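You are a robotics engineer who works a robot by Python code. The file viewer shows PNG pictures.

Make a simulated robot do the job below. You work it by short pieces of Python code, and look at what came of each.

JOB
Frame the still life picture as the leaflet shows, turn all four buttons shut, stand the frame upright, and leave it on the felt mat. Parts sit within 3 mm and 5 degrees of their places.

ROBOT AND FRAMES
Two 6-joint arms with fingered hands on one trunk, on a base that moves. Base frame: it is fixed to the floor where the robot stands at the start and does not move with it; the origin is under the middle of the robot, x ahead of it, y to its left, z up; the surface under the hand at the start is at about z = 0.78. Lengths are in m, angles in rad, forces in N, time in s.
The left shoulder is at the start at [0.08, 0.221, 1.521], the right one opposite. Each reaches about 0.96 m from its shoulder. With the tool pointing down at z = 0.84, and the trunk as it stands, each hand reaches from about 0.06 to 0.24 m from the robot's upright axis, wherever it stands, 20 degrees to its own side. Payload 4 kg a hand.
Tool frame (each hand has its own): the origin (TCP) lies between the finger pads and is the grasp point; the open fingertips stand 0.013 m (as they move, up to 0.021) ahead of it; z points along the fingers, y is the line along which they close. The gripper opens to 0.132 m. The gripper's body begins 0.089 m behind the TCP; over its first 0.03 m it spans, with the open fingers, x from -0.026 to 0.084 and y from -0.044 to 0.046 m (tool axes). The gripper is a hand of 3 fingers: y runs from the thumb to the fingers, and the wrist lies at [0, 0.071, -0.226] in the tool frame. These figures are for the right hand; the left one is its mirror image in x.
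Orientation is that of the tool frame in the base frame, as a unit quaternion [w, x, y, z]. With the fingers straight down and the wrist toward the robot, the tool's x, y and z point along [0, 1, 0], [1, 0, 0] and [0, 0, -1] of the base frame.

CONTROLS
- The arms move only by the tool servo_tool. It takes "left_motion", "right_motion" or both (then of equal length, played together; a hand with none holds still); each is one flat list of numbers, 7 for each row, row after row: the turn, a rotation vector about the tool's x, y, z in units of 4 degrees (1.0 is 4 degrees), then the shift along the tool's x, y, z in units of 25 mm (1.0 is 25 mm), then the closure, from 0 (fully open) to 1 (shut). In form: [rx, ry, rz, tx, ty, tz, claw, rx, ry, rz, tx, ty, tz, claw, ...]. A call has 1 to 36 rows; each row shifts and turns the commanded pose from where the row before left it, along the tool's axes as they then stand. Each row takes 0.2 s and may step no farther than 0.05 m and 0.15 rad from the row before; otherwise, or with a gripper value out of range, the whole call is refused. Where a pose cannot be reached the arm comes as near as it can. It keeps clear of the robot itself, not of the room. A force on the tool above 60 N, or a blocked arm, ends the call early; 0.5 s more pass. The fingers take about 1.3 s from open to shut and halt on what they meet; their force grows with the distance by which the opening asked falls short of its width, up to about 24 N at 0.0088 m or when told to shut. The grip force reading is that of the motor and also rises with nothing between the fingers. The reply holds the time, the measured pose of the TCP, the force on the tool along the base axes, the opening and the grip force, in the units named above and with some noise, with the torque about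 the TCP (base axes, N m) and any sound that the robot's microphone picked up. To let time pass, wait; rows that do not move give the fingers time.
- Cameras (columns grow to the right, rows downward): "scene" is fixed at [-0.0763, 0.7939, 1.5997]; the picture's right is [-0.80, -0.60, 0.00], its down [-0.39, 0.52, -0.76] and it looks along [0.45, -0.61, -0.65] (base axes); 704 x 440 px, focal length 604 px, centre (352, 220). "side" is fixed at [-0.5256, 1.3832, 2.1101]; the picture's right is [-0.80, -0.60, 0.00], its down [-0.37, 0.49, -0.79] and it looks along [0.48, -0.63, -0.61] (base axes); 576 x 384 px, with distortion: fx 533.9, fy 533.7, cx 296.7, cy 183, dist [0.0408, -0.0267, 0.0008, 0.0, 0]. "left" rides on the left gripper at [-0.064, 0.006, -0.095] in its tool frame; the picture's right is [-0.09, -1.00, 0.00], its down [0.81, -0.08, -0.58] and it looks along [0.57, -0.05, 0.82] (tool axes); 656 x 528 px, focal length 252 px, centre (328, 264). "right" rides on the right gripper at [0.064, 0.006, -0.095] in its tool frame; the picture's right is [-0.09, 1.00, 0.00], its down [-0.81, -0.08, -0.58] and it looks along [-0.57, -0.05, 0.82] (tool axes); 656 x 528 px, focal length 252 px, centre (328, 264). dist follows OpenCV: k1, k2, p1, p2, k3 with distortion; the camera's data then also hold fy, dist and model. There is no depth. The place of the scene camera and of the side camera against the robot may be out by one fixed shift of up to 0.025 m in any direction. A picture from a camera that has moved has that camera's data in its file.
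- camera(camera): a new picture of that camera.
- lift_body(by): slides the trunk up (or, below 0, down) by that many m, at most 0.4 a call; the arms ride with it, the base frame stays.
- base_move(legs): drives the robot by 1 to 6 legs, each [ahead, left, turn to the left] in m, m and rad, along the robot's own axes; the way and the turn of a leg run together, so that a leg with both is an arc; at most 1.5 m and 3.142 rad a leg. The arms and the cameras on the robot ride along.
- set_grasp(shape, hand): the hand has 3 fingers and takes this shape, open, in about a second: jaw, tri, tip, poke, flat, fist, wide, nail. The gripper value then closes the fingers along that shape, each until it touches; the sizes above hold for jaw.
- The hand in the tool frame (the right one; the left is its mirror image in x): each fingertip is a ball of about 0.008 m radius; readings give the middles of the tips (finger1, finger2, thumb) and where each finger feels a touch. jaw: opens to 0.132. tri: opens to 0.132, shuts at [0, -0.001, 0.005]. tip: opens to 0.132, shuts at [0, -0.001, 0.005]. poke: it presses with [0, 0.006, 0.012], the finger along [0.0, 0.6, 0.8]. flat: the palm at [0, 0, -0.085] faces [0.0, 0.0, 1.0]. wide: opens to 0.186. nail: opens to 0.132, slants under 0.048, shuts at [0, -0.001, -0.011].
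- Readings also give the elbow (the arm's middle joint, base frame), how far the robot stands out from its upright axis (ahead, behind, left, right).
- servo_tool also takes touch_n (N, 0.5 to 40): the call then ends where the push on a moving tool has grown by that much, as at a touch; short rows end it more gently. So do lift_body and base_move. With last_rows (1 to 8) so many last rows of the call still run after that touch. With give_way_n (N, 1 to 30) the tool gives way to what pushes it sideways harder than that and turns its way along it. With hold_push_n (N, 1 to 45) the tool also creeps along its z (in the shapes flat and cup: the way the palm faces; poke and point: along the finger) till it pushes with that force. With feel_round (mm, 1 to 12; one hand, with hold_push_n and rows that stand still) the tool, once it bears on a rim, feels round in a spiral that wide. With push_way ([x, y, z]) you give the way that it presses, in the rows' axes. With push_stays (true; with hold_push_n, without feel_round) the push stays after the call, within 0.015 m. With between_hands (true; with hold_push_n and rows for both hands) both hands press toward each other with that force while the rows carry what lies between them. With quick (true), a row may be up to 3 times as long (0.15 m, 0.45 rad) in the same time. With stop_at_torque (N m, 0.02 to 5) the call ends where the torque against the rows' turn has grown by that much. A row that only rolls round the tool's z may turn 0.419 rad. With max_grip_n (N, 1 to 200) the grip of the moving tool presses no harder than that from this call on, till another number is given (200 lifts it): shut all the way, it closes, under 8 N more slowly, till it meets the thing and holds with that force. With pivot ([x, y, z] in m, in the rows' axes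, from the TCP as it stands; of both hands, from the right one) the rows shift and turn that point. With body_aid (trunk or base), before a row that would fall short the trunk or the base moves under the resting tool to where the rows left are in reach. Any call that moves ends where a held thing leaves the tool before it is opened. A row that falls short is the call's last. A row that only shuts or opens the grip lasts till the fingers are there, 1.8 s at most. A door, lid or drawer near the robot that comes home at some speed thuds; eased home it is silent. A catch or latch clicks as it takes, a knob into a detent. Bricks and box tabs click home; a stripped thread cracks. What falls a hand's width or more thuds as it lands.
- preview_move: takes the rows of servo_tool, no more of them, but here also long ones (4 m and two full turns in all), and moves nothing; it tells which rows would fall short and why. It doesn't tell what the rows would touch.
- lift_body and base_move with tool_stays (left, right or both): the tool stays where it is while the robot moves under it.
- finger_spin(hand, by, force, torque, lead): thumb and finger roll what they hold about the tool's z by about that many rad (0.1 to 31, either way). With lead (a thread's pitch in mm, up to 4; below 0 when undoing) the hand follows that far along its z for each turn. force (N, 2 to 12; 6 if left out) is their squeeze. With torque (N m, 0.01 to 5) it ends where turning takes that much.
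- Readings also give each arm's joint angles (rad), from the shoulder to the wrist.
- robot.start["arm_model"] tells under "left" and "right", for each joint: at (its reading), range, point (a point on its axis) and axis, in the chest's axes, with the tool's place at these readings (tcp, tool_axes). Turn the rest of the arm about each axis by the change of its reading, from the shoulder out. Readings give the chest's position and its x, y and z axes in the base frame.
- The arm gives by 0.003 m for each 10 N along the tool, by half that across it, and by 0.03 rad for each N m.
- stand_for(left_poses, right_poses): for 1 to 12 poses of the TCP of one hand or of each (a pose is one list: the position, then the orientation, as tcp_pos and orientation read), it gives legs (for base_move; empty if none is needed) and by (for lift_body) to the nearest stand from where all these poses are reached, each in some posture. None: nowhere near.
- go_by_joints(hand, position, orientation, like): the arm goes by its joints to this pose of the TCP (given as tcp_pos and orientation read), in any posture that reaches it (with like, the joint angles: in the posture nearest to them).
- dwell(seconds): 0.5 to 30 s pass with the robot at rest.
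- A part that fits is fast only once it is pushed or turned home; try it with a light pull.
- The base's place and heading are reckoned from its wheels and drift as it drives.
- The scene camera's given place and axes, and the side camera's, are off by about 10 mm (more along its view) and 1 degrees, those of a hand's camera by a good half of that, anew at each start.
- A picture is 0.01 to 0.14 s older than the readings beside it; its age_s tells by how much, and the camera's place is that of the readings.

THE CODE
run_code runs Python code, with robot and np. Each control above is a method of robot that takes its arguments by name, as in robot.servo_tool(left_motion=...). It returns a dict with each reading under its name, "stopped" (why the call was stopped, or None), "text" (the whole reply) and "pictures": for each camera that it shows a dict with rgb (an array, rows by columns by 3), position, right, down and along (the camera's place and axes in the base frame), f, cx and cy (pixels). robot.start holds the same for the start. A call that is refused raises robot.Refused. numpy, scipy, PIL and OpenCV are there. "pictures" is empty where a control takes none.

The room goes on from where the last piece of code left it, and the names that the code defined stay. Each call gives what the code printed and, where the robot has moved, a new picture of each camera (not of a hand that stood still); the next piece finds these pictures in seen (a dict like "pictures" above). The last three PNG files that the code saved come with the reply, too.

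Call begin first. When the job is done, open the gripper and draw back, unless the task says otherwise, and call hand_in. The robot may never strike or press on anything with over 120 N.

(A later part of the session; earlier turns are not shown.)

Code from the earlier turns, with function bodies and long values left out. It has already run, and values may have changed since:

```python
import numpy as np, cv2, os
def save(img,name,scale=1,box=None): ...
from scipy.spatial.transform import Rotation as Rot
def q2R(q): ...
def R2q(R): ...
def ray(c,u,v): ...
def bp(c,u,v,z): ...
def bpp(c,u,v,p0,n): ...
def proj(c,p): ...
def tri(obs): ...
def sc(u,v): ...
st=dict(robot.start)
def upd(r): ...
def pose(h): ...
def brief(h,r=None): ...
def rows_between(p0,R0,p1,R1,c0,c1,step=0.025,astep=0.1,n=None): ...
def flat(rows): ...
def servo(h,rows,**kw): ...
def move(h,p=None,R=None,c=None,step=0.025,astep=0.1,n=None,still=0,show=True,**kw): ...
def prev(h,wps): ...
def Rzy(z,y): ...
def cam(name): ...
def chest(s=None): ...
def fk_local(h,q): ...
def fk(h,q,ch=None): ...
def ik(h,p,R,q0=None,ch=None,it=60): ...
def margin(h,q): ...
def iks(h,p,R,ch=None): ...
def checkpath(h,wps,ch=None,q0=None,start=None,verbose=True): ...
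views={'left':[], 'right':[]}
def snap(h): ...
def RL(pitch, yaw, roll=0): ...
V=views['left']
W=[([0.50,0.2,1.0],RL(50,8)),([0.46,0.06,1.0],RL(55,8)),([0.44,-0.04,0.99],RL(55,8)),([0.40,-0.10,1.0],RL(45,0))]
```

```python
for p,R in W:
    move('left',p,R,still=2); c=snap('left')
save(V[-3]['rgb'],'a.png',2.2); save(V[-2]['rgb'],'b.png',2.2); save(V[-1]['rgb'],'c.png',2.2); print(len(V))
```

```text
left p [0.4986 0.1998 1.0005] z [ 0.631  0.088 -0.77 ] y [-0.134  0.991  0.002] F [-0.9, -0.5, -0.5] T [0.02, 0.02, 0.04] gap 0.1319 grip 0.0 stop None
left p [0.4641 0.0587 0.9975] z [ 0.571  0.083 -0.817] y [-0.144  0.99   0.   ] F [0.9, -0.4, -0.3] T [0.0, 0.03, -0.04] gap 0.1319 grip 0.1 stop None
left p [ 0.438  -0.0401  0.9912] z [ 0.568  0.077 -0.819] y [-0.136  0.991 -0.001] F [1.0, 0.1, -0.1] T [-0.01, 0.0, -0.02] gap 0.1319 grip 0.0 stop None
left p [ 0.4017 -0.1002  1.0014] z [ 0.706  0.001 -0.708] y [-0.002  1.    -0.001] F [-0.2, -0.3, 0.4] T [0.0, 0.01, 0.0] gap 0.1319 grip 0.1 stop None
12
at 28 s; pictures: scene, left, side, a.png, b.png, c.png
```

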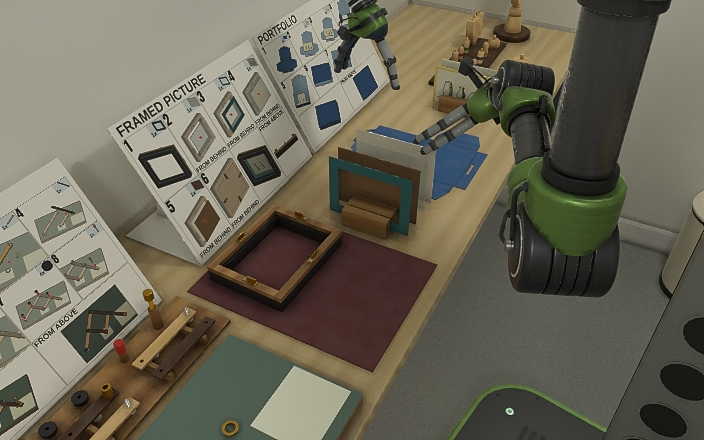

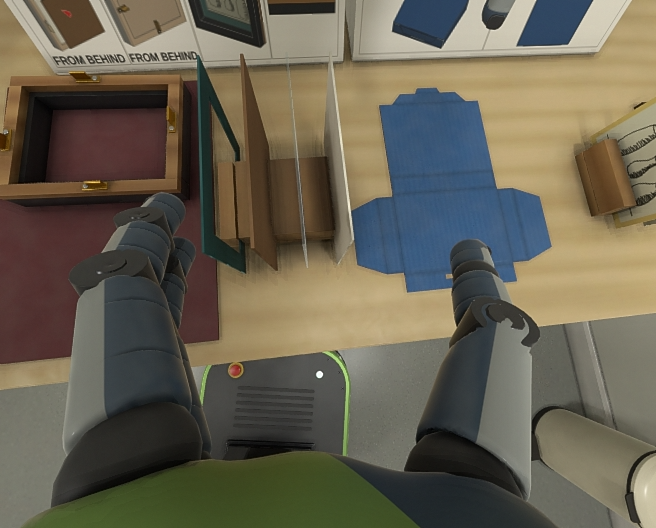

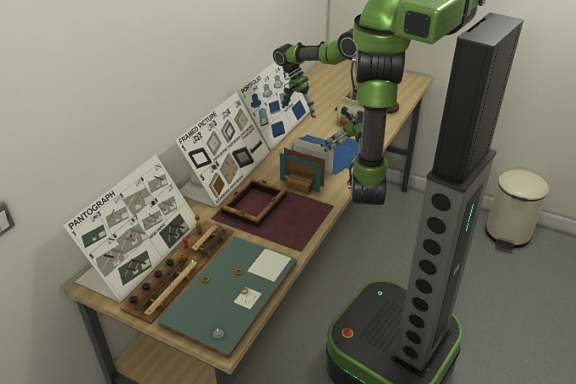

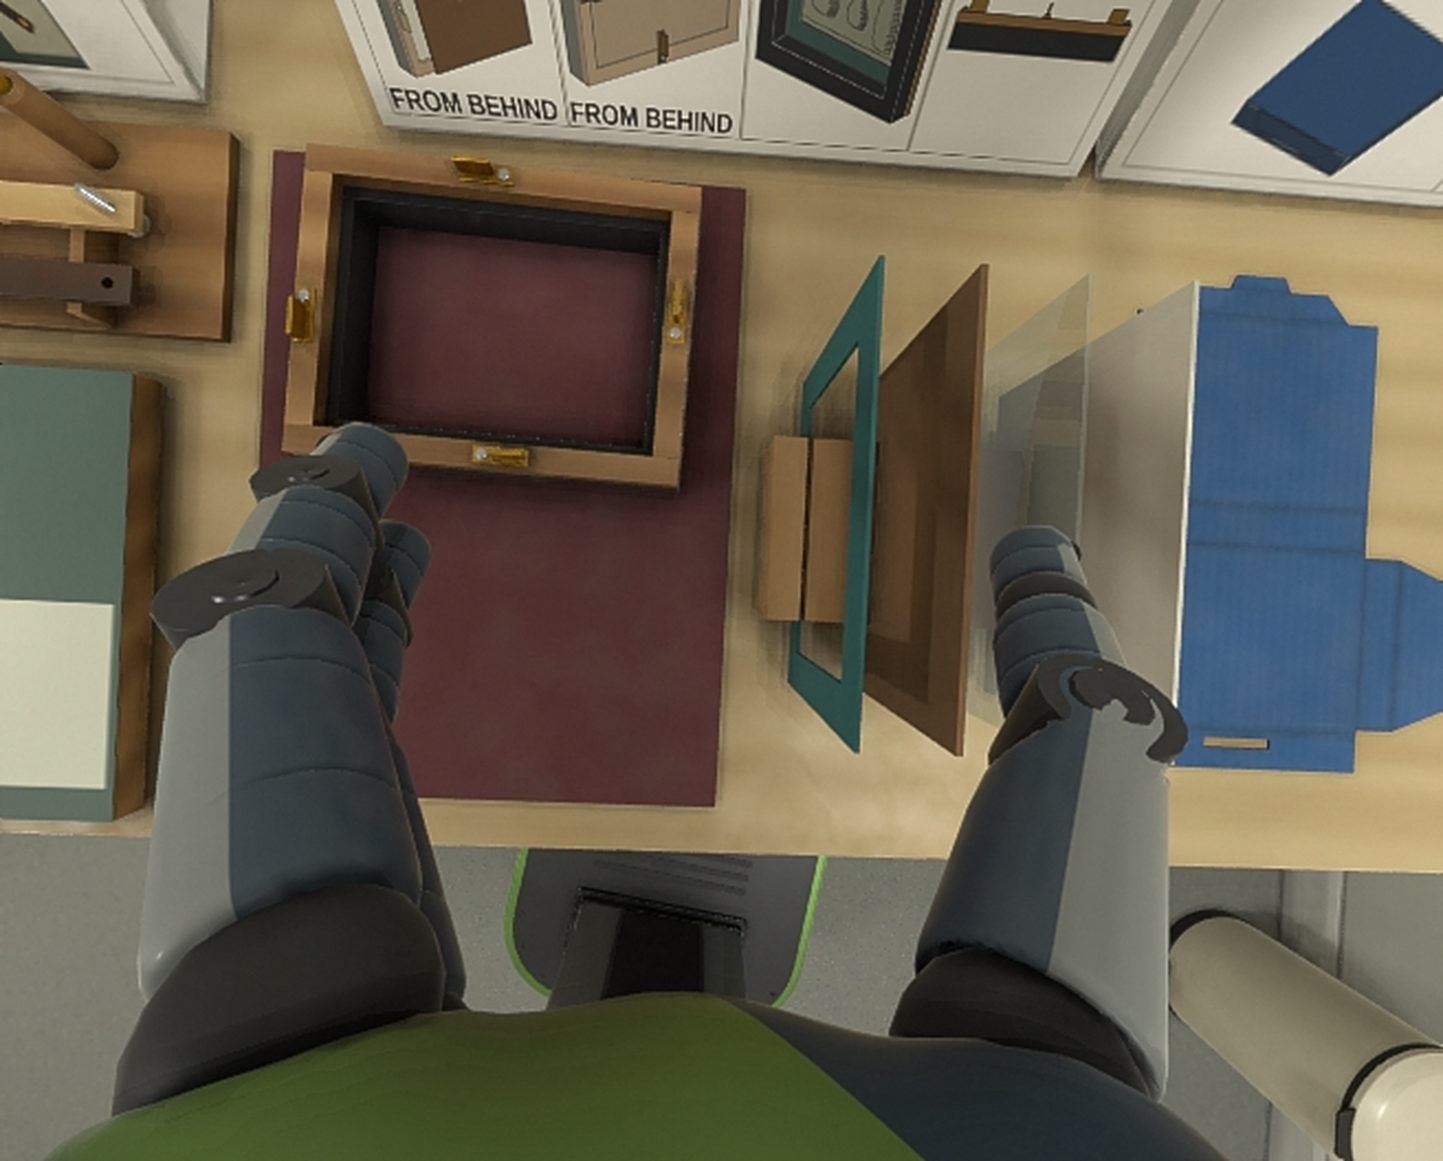

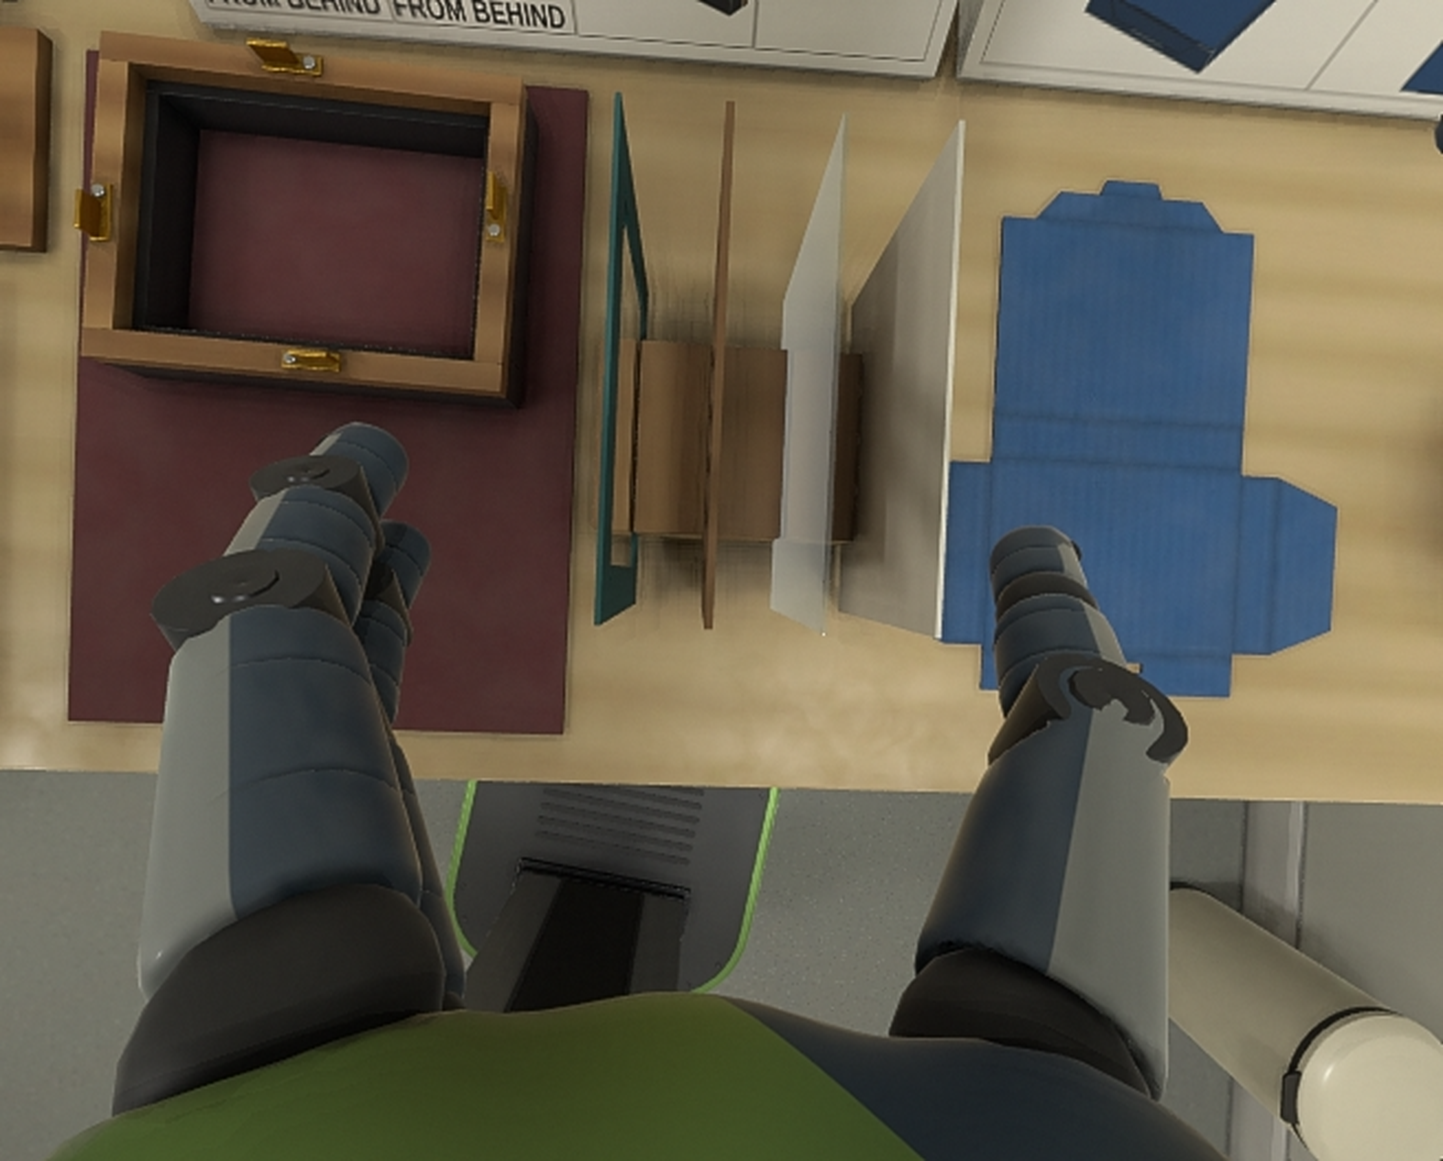

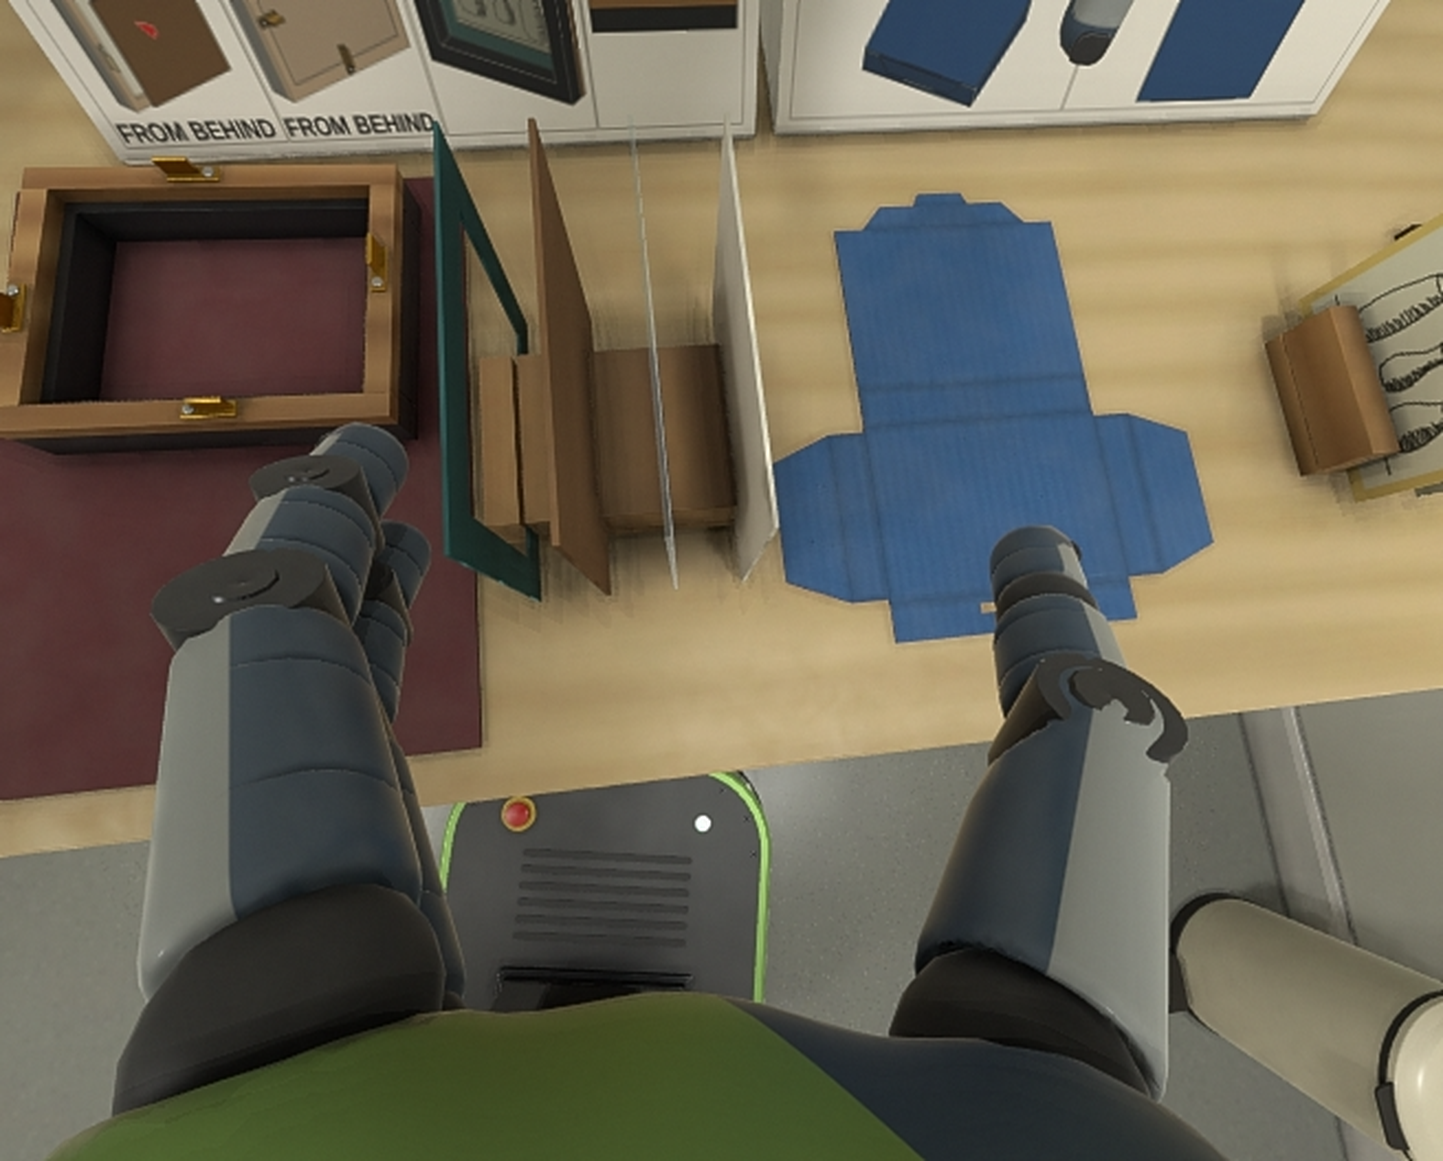

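```python
from scipy.optimize import least_squares
OBS={2:dict(sF=(762,296),sL=(507,467),sR=(976,505),sN=(732,661),oFL=(498,253),oFR=(1019,305),oNL=(488,658),oNR=(964,690),iFL=(533,296),iFR=(977,340),iNL=(524,627),iNR=(936,656),mFL=(428,237),mFR=(1038,277),hole=(249,447)),
3:dict(sF=(815,74),sL=(490,289),sR=(1087,345),sN=(776,547),oFL=(485,24),oFR=(1130,96),oNL=(461,545),iFL=(530,77),iFR=(1082,137),iNL=(508,504),mFL=(403,46),hole=(165,271)),
4:dict(sF=(652,113),sL=(540,431),sR=(983,146),sN=(876,457),oFL=(402,259),oNL=(650,630),oNR=(1109,326),iFL=(456,267),iNL=(660,573),iNR=(1056,314),mFL=(332,321),mNR=(1340,666),hole=(45,771)),
7:dict(sF=(752,279),sL=(507,446),sR=(1013,429),sN=(792,630),oFL=(499,274),oFR=(984,270),oNL=(481,674),iFL=(534,303),iFR=(959,297),iNL=(527,626),mFL=(428,303),hole=(213,469)),
9:dict(sF=(503,175),sL=(304,296),sR=(676,333),sN=(481,455),oFL=(306,143),oFR=(702,186),oNR=(679,486),iFL=(333,173),iFR=(670,211),iNR=(652,457),mFL=(273,151),mFR=(747,188),mNR=(715,807),hole=(107,283),tF=(882,257),tN=(858,752),bF=(984,265),bN=(958,755),gF=(1090,274),pF=(1198,283),tNb=(789,680)),
10:dict(sF=(309,62),sL=(98,191),sR=(494,230),sN=(290,359),oFL=(101,31),oFR=(524,78),oNL=(79,356),oNR=(501,393),iFL=(128,63),iFR=(492,102),iNL=(110,329),iNR=(474,361),mFR=(588,91),mNR=(563,734),tF=(618,93),tN=(598,625),bF=(731,102),bN=(708,628),gF=(844,115),gN=(824,635),pF=(962,121),pN=(939,638),tNb=(636,602),gNb=(772,608),pNb=(840,610)),
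11:dict(sF=(207,172),sL=(13,291),sR=(376,282),sN=(188,408),oFL=(24,168),oFR=(397,164),oNR=(390,418),iFL=(49,190),iFR=(369,185),iNR=(363,393),mNR=(482,747),tF=(436,121),tN=(447,556),bF=(532,119),bN=(555,545),gF=(631,117),gN=(667,538),pF=(727,118),pN=(776,530),tNb=(540,601),gNb=(676,588),pNb=(744,580))}
HE={'left':np.zeros(6),'right':np.zeros(6)}
def corr(c,he=None,d=None):
    he=HE[c['hand']] if he is None else he
    Rc=np.column_stack([c['right'],c['down'],c['along']]); p=np.array(c['position'])+Rc@he[:3]; Rc=Rc@Rot.from_rotvec(he[3:6]).as_matrix()
    if d is not None: p=p+d[:3]; Rc=Rot.from_rotvec(d[3:]).as_matrix()@Rc
    o=dict(c); o.update(position=p,right=Rc[:,0],down=Rc[:,1],along=Rc[:,2]); return o
def BA(Vs,OBS,sp=0.0005,sr=0.002,verbose=True):
    names=sorted({n for o in OBS.values() for n in o if sum(n in oo for oo in OBS.values())>1}); ids=list(OBS)
    X0=[tri([(Vs[i],o[n][0]/2.2,o[n][1]/2.2) for i,o in OBS.items() if n in o])[0] for n in names]
    def res(x):
        he=x[:6]; D=x[6:6+6*len(ids)].reshape(-1,6); X=x[6+6*len(ids):].reshape(-1,3); r=[]
        for k,i in enumerate(ids):
            c=corr(Vs[i],he,D[k])
            for n,uv in OBS[i].items():
                if n in names: r+=list((proj(c,X[names.index(n)])-np.array(uv)/2.2)/0.5)
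        return np.r_[r,he[:3]/0.005,he[3:]/0.01,(D[:,:3]/sp).ravel(),(D[:,3:]/sr).ravel()]
    s=least_squares(res,np.r_[np.zeros(6+6*len(ids)),np.ravel(X0)],loss='soft_l1',x_scale=0.001)
    cov=np.linalg.inv(s.jac.T@s.jac)
    he=s.x[:6]; D=s.x[6:6+6*len(ids)].reshape(-1,6); X=s.x[6+6*len(ids):].reshape(-1,3)
    if verbose: print('he',he,'sd',np.sqrt(np.diag(cov))[:6],'rms',np.sqrt(np.mean(s.fun[:-6-6*len(ids)]**2))*0.5); print(D*1000)
    return he,dict(zip(names,X))
he,X=BA(V,OBS)
for n in X: print(n,X[n])
d=lambda a,b: round(np.linalg.norm(X[a]-X[b]),4)
print('outer',d('oFL','oFR'),d('oNL','oNR'),d('oFL','oNL'),d('oFR','oNR'),'inner',d('iFL','iFR'),d('iNL','iNR'),d('iFL','iNL'),d('iFR','iNR'))
print([d(s+'F',s+'N') for s in 'tbgp'],[d(s+'Nb',s+'N') for s in 'tgp'])
```

```text
he [ 0.0013  0.0044 -0.0082 -0.0068 -0.0095  0.002 ] sd [0.0014 0.0013 0.0024 0.0042 0.0027 0.0027] rms 9.014527749419342
[[ 0.753  -0.0882  0.3455 -0.5063 -1.4051  0.7261]
 [-0.3837 -0.9453 -0.0553 -1.0219  1.0881 -1.7609]
 [ 0.0056  0.1185  0.0532  0.4906 -1.6304  0.6961]
 [-0.1892  0.2989  0.1244  0.0461  0.8465  0.4559]
 [ 0.2025  0.2931 -0.7004  0.9764  0.6865  0.8911]
 [-0.3423  0.0839 -0.3239 -0.3128  0.4485 -0.9805]
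 [ 0.1618 -0.1914  0.3309 -0.2159 -0.7133 -0.3547]]
bF [ 0.5901 -0.0149  0.924 ]
bN [ 0.414  -0.0445  0.9239]
gF [ 0.5962 -0.0541  0.9239]
gN [ 0.4198 -0.0841  0.9247]
gNb [ 0.4214 -0.084   0.7928]
hole [0.5422 0.4059 0.8086]
iFL [0.6253 0.2989 0.8155]
iFR [0.6494 0.1196 0.8166]
iNL [0.4914 0.28   0.8162]
iNR [0.5162 0.1007 0.8157]
mFL [0.6483 0.3604 0.7827]
mFR [0.6966 0.0845 0.7812]
mNR [0.3215 0.0208 0.7806]
oFL [0.6374 0.3152 0.8157]
oFR [0.6671 0.1062 0.8154]
oNL [0.4744 0.2927 0.8156]
oNR [0.5034 0.0836 0.8154]
pF [ 0.6022 -0.0938  0.9252]
pN [ 0.4267 -0.1239  0.9237]
pNb [ 0.4288 -0.1239  0.7929]
sF [0.6446 0.2101 0.8196]
sL [0.557  0.2971 0.8187]
sN [0.4961 0.1893 0.819 ]
sR [0.5838 0.1027 0.8196]
tF [0.5835 0.0224 0.9245]
tN [ 0.4073 -0.0078  0.9241]
tNb [ 0.4082 -0.0052  0.7898]
outer 0.2111 0.2111 0.1645 0.1653 inner 0.181 0.181 0.1352 0.1346
[np.float64(0.1787), np.float64(0.1786), np.float64(0.1789), np.float64(0.1781)] [np.float64(0.1344), np.float64(0.1319), np.float64(0.1308)]
at 28 s; pictures: none, as the robot has not moved
```

```python
for i,o in OBS.items():
    c=corr(V[i],he)
    for n,uv in o.items():
        e=proj(c,X[n])-np.array(uv)/2.2
        if np.linalg.norm(e)>1.5: print(i,n,e)
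```

```text
2 sF [ 0.5722 -1.5581]
2 sR [ 1.113  -1.1486]
2 oFR [ 0.4576 -1.9844]
2 iFL [ 0.7933 -1.3765]
2 iFR [ 0.9691 -1.8006]
2 mFR [ 0.8349 -1.4554]
2 hole [ 0.0665 -1.6158]
3 sF [1.6851 2.1313]
3 sL [2.089  1.3795]
3 sR [1.3116 1.4321]
3 sN [1.5915 1.285 ]
3 oFL [2.0301 1.5151]
3 oFR [1.7119 1.679 ]
3 oNL [1.4712 0.9443]
3 iFL [1.5431 1.5561]
3 iFR [1.443  1.8575]
3 iNL [1.3761 0.6443]
3 mFL [2.0848 1.1603]
3 hole [1.9902 0.9142]
4 oFL [-1.6996 -2.3802]
4 hole [114.4871 -79.0385]
7 hole [-1.2024  0.9118]
9 gF [-1.6469  0.4495]
9 pF [-1.9183  0.1137]
10 pF [-0.085   1.7995]
11 pF [ 0.4323 -2.8628]
at 28 s; pictures: none, as the robot has not moved
```

```python
del OBS[4]['hole']
ps=[]
for i in range(8):
    c=cam('left'); ps.append(np.r_[c['position'],c['along']])
print(np.array(ps)); print(np.std(ps,0))
ps=[]
for i in range(5):
    upd(robot.dwell(seconds=0.5)); ps.append(np.r_[st['left_tcp_pos'],st['left_orientation'],st['left_contact_force']])
print(np.array(ps))
he,X=BA(V,OBS,0.001,0.003)
for n in X: print(n,X[n])
print('outer',d('oFL','oFR'),d('oNL','oNR'),d('oFL','oNL'),d('oFR','oNR'),'inner',d('iFL','iFR'),d('iNL','iNR'),d('iFL','iNL'),d('iFR','iNR'))
print([d(s+'F',s+'N') for s in 'tbgp'],[d(s+'Nb',s+'N') for s in 'tgp'])
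```

```text
[[ 0.3783 -0.0943  1.1124  0.1722 -0.0547 -0.9836]
 [ 0.3783 -0.0943  1.1124  0.1722 -0.0547 -0.9836]
 [ 0.3783 -0.0943  1.1124  0.1722 -0.0547 -0.9836]
 [ 0.3783 -0.0943  1.1124  0.1722 -0.0547 -0.9836]
 [ 0.3783 -0.0943  1.1124  0.1722 -0.0547 -0.9836]
 [ 0.3783 -0.0943  1.1124  0.1722 -0.0547 -0.9836]
 [ 0.3783 -0.0943  1.1124  0.1722 -0.0547 -0.9836]
 [ 0.3783 -0.0943  1.1124  0.1722 -0.0547 -0.9836]]
[0. 0. 0. 0. 0. 0.]
[[ 0.4016 -0.0999  1.001   0.382  -0.001   0.924  -0.001  -0.9    -1.      0.    ]
 [ 0.4014 -0.1     1.0014  0.382  -0.001   0.924  -0.001   0.3    -0.5     0.    ]
 [ 0.4014 -0.0999  1.0014  0.382  -0.001   0.924  -0.001   0.4     0.6    -0.3   ]
 [ 0.4014 -0.0999  1.0014  0.382  -0.001   0.924  -0.001  -0.2    -0.7     0.2   ]
 [ 0.4014 -0.0999  1.0014  0.382  -0.001   0.924  -0.001   0.4     1.2     0.6   ]]
he [ 0.0015  0.0034 -0.0066 -0.0078 -0.0084  0.0012] sd [0.0021 0.002  0.0039 0.0055 0.0036 0.0038] rms 0.304040423418859
[[ 0.9467 -0.05    0.3431 -1.0976 -1.1393  0.8583]
 [-0.4964 -1.1389 -0.098  -1.0321  0.7055 -2.1306]
 [ 0.0023  0.1411  0.3723  1.7599 -1.7372  1.4543]
 [-0.5496  0.4462 -0.1257 -0.7134  1.531   0.214 ]
 [ 0.4253  0.2717 -0.7823  1.3473  0.9051  0.6947]
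 [-0.3323  0.1129 -0.3029 -0.1606 -0.2134 -1.1065]
 [ 0.1626 -0.121   0.5107 -0.0112 -0.6339 -0.359 ]]
bF [ 0.5911 -0.015   0.9223]
bN [ 0.415  -0.0447  0.9224]
gF [ 0.5973 -0.0543  0.9222]
gN [ 0.4208 -0.0843  0.9232]
gNb [ 0.4223 -0.0845  0.7909]
hole [0.5424 0.4035 0.8085]
iFL [0.626  0.2986 0.8135]
iFR [0.6502 0.1192 0.815 ]
iNL [0.4921 0.2796 0.8144]
iNR [0.517  0.1003 0.8142]
mFL [0.649  0.3602 0.7804]
mFR [0.6973 0.0841 0.7796]
mNR [0.3224 0.0203 0.7795]
oFL [0.6381 0.3148 0.8138]
oFR [0.6678 0.1059 0.8137]
oNL [0.475  0.2922 0.8137]
oNR [0.5042 0.0831 0.8139]
pF [ 0.6033 -0.094   0.9234]
pN [ 0.4277 -0.1242  0.9222]
pNb [ 0.4298 -0.1244  0.791 ]
sF [0.6453 0.2098 0.8178]
sL [0.5577 0.2967 0.8168]
sN [0.4968 0.1889 0.8174]
sR [0.5845 0.1023 0.818 ]
tF [0.5844 0.0223 0.9228]
tN [ 0.4083 -0.0081  0.9226]
tNb [ 0.4091 -0.0056  0.7881]
outer 0.2111 0.2111 0.1646 0.1652 inner 0.1811 0.181 0.1353 0.1345
[np.float64(0.1787), np.float64(0.1786), np.float64(0.179), np.float64(0.1782)] [np.float64(0.1345), np.float64(0.1323), np.float64(0.1312)]
at 30 s; pictures: scene, side
```

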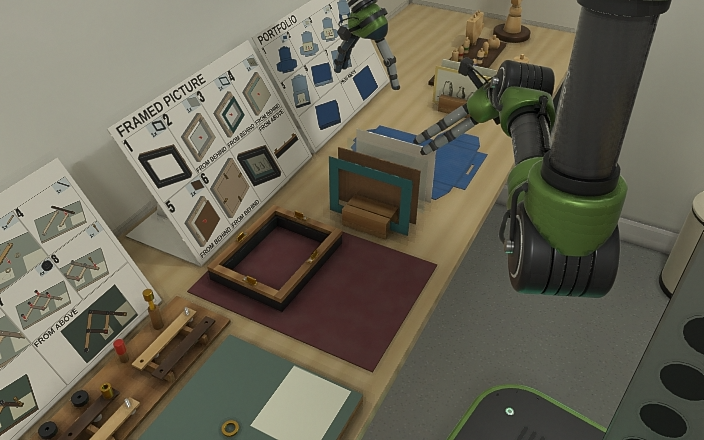

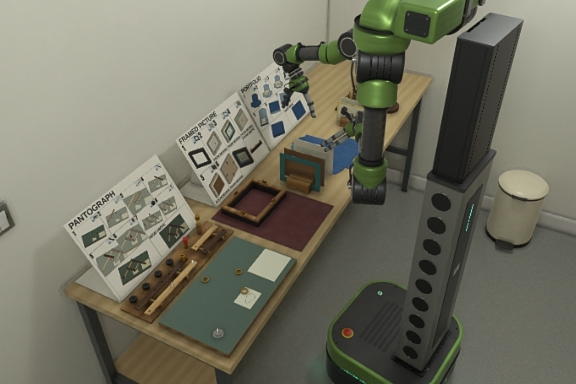

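```python
HE['left']=he.copy()
for nm,h,p,R in [('pick glass','left',[0.49,-0.072,0.915],RL(90,9.7)),('pick glass hi','left',[0.49,-0.072,0.97],RL(90,9.7)),('pick teal','left',[0.477,0.004,0.915],RL(90,9.7)),('pick teal hi','left',[0.477,0.004,1.07],RL(90,9.7)),('pick pic','left',[0.496,-0.112,0.915],RL(90,9.7)),
   ('place','left',[0.51,0.21,0.835],RL(18,7.9,90)),('place hi','left',[0.51,0.21,0.95],RL(35,7.9,90)),
   ('obs1','right',[0.58,0.12,0.95],RL(55,60,180)),('obs2','right',[0.60,0.15,0.95],RL(50,80,180)),('obs3','right',[0.55,0.18,0.97],RL(55,30,180)),('obs4','right',[0.58,0.1,0.97],RL(35,90,180))]:
    print(nm)
    for q in iks(h,p,R): print('   ',q.round(2),'m %.2f'%margin(h,q),fk(h,q)[2][3].round(2),fk(h,q)[2][5].round(2))
print(st['left_joint angles'],st['right_joint angles'])
```

```text
pick glass
    [-0.51  0.2   0.    1.42  0.57 -1.2   2.15] m 0.81 [0.18 0.17 1.16] [ 0.48 -0.    1.14]
    [-0.51  0.2   0.    1.42 -2.57  1.2  -0.99] m 0.29 [0.18 0.17 1.16] [ 0.48 -0.    1.14]
pick glass hi
    [-0.51  0.21  0.    1.57  0.54 -1.33  2.24] m 0.67 [0.18 0.16 1.16] [ 0.48 -0.    1.2 ]
    [-0.51  0.21  0.    1.57 -2.6   1.33 -0.9 ] m 0.26 [0.18 0.16 1.16] [ 0.48 -0.    1.2 ]
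pick teal
    [-0.36  0.08  0.    1.57  0.61 -1.31  2.04] m 0.70 [0.14 0.2  1.15] [0.47 0.07 1.14]
    [-0.36  0.08  0.    1.57 -2.53  1.3  -1.1 ] m 0.33 [0.14 0.2  1.15] [0.47 0.07 1.14]
pick teal hi
    [-0.36  0.16  0.    1.93  0.59 -1.67  2.29] m 0.33 [0.17 0.19 1.16] [0.47 0.07 1.3 ]
    [-0.36  0.16  0.    1.93 -2.55  1.67 -0.85] m 0.31 [0.17 0.19 1.16] [0.47 0.07 1.3 ]
pick pic
    [-0.58  0.28  0.    1.31  0.55 -1.14  2.2 ] m 0.80 [0.2  0.14 1.17] [ 0.48 -0.04  1.14]
    [-0.58  0.28  0.    1.31 -2.59  1.14 -0.94] m 0.27 [0.2  0.14 1.17] [ 0.48 -0.04  1.14]
place
    [-0.15 -0.24  0.    1.39 -0.26 -0.62  0.46] m 0.91 [0.03 0.23 1.15] [0.32 0.18 0.97]
place hi
    [-0.1  -0.25  0.    1.9  -0.06 -1.4   0.24] m 0.61 [0.02 0.23 1.15] [0.37 0.19 1.14]
obs1
    [-0.37  0.44  0.    1.05  0.89 -1.58  0.64] m 0.43 [ 0.26 -0.15  1.2 ] [ 0.58 -0.03  1.13]
    [-0.37  0.44  0.    1.05 -2.25  1.58 -2.51] m 0.43 [ 0.26 -0.15  1.2 ] [ 0.58 -0.03  1.13]
obs2
obs3
    [-0.61  0.27  0.    1.37  0.74 -1.1   1.27] m 0.90 [ 0.19 -0.14  1.17] [0.47 0.05 1.15]
    [-0.61  0.27  0.    1.36 -2.4   1.1  -1.87] m 0.46 [ 0.19 -0.14  1.17] [0.47 0.05 1.15]
obs4
[-1.005, -0.23, 0.0, 1.955, -0.169, -0.733, 2.344] [-0.017, 0.972, 0.0, 0.328, 0.012, -1.998, 0.019]
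at 30 s; pictures: none, as the robot has not moved
```

```python
W=[([0.48,0.15,1.02],RL(50,8,0)),([0.53,0.27,0.93],RL(55,8,90)),([0.52,0.23,0.88],RL(35,8,90)),([0.53,0.25,0.90],RL(65,8,50))]
ok,q=checkpath('left',W)
if ok:
    move('left',*W[0])
    for p,R in W[1:]:
        move('left',p,R,still=3); c=snap('left')
save(V[-3]['rgb'],'a.png',2.2); save(V[-2]['rgb'],'b.png',2.2); save(V[-1]['rgb'],'c.png',2.2); print(len(V))
```

```text
to [0.48 0.15 1.02] q [-0.08 -0.35  0.    2.14  0.63 -1.07  1.43] margin 0.42 err 0.0000 jump 0.08 zmin 1.13 elb [-0.01  0.23  1.16] wr [0.33 0.2  1.19]
to [0.53 0.27 0.93] q [ 0.1  -0.    0.    1.71  0.   -1.8   0.04] margin 0.20 err 0.0000 jump 0.08 zmin 1.09 elb [0.12 0.22 1.15] wr [0.46 0.26 1.16]
to [0.52 0.23 0.88] q [-0.03 -0.2   0.    1.65 -0.05 -1.19  0.19] margin 0.35 err 0.0000 jump 0.16 zmin 1.00 elb [0.04 0.22 1.15] wr [0.38 0.21 1.07]
to [0.53 0.25 0.9 ] q [ 0.17  0.06  0.    1.56  0.43 -1.75  0.62] margin 0.26 err 0.0000 jump 0.07 zmin 1.01 elb [0.14 0.23 1.15] wr [0.48 0.29 1.13]
left p [0.4775 0.1517 1.0199] z [ 0.638  0.091 -0.765] y [-0.137  0.991  0.003] F [-0.7, 0.2, -0.1] T [0.01, -0.03, -0.01] gap 0.1319 grip 0.1 stop None
left p [0.5307 0.2686 0.9296] z [ 0.563  0.081 -0.823] y [0.814 0.118 0.568] F [-1.1, -0.6, 0.8] T [-0.03, 0.04, 0.0] gap 0.1319 grip 0.1 stop None
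left p [0.5196 0.2301 0.8795] z [ 0.813  0.114 -0.571] y [0.565 0.079 0.821] F [-0.7, 0.2, 1.1] T [-0.03, 0.11, 0.01] gap 0.1319 grip 0.0 stop None
left p [0.5307 0.2504 0.901 ] z [ 0.418  0.058 -0.907] y [0.601 0.73  0.324] F [0.1, 0.9, 0.0] T [-0.01, -0.01, -0.03] gap 0.1308 grip 0.1 stop None
15
at 41 s; pictures: scene, left, side, a.png, b.png, c.png
```

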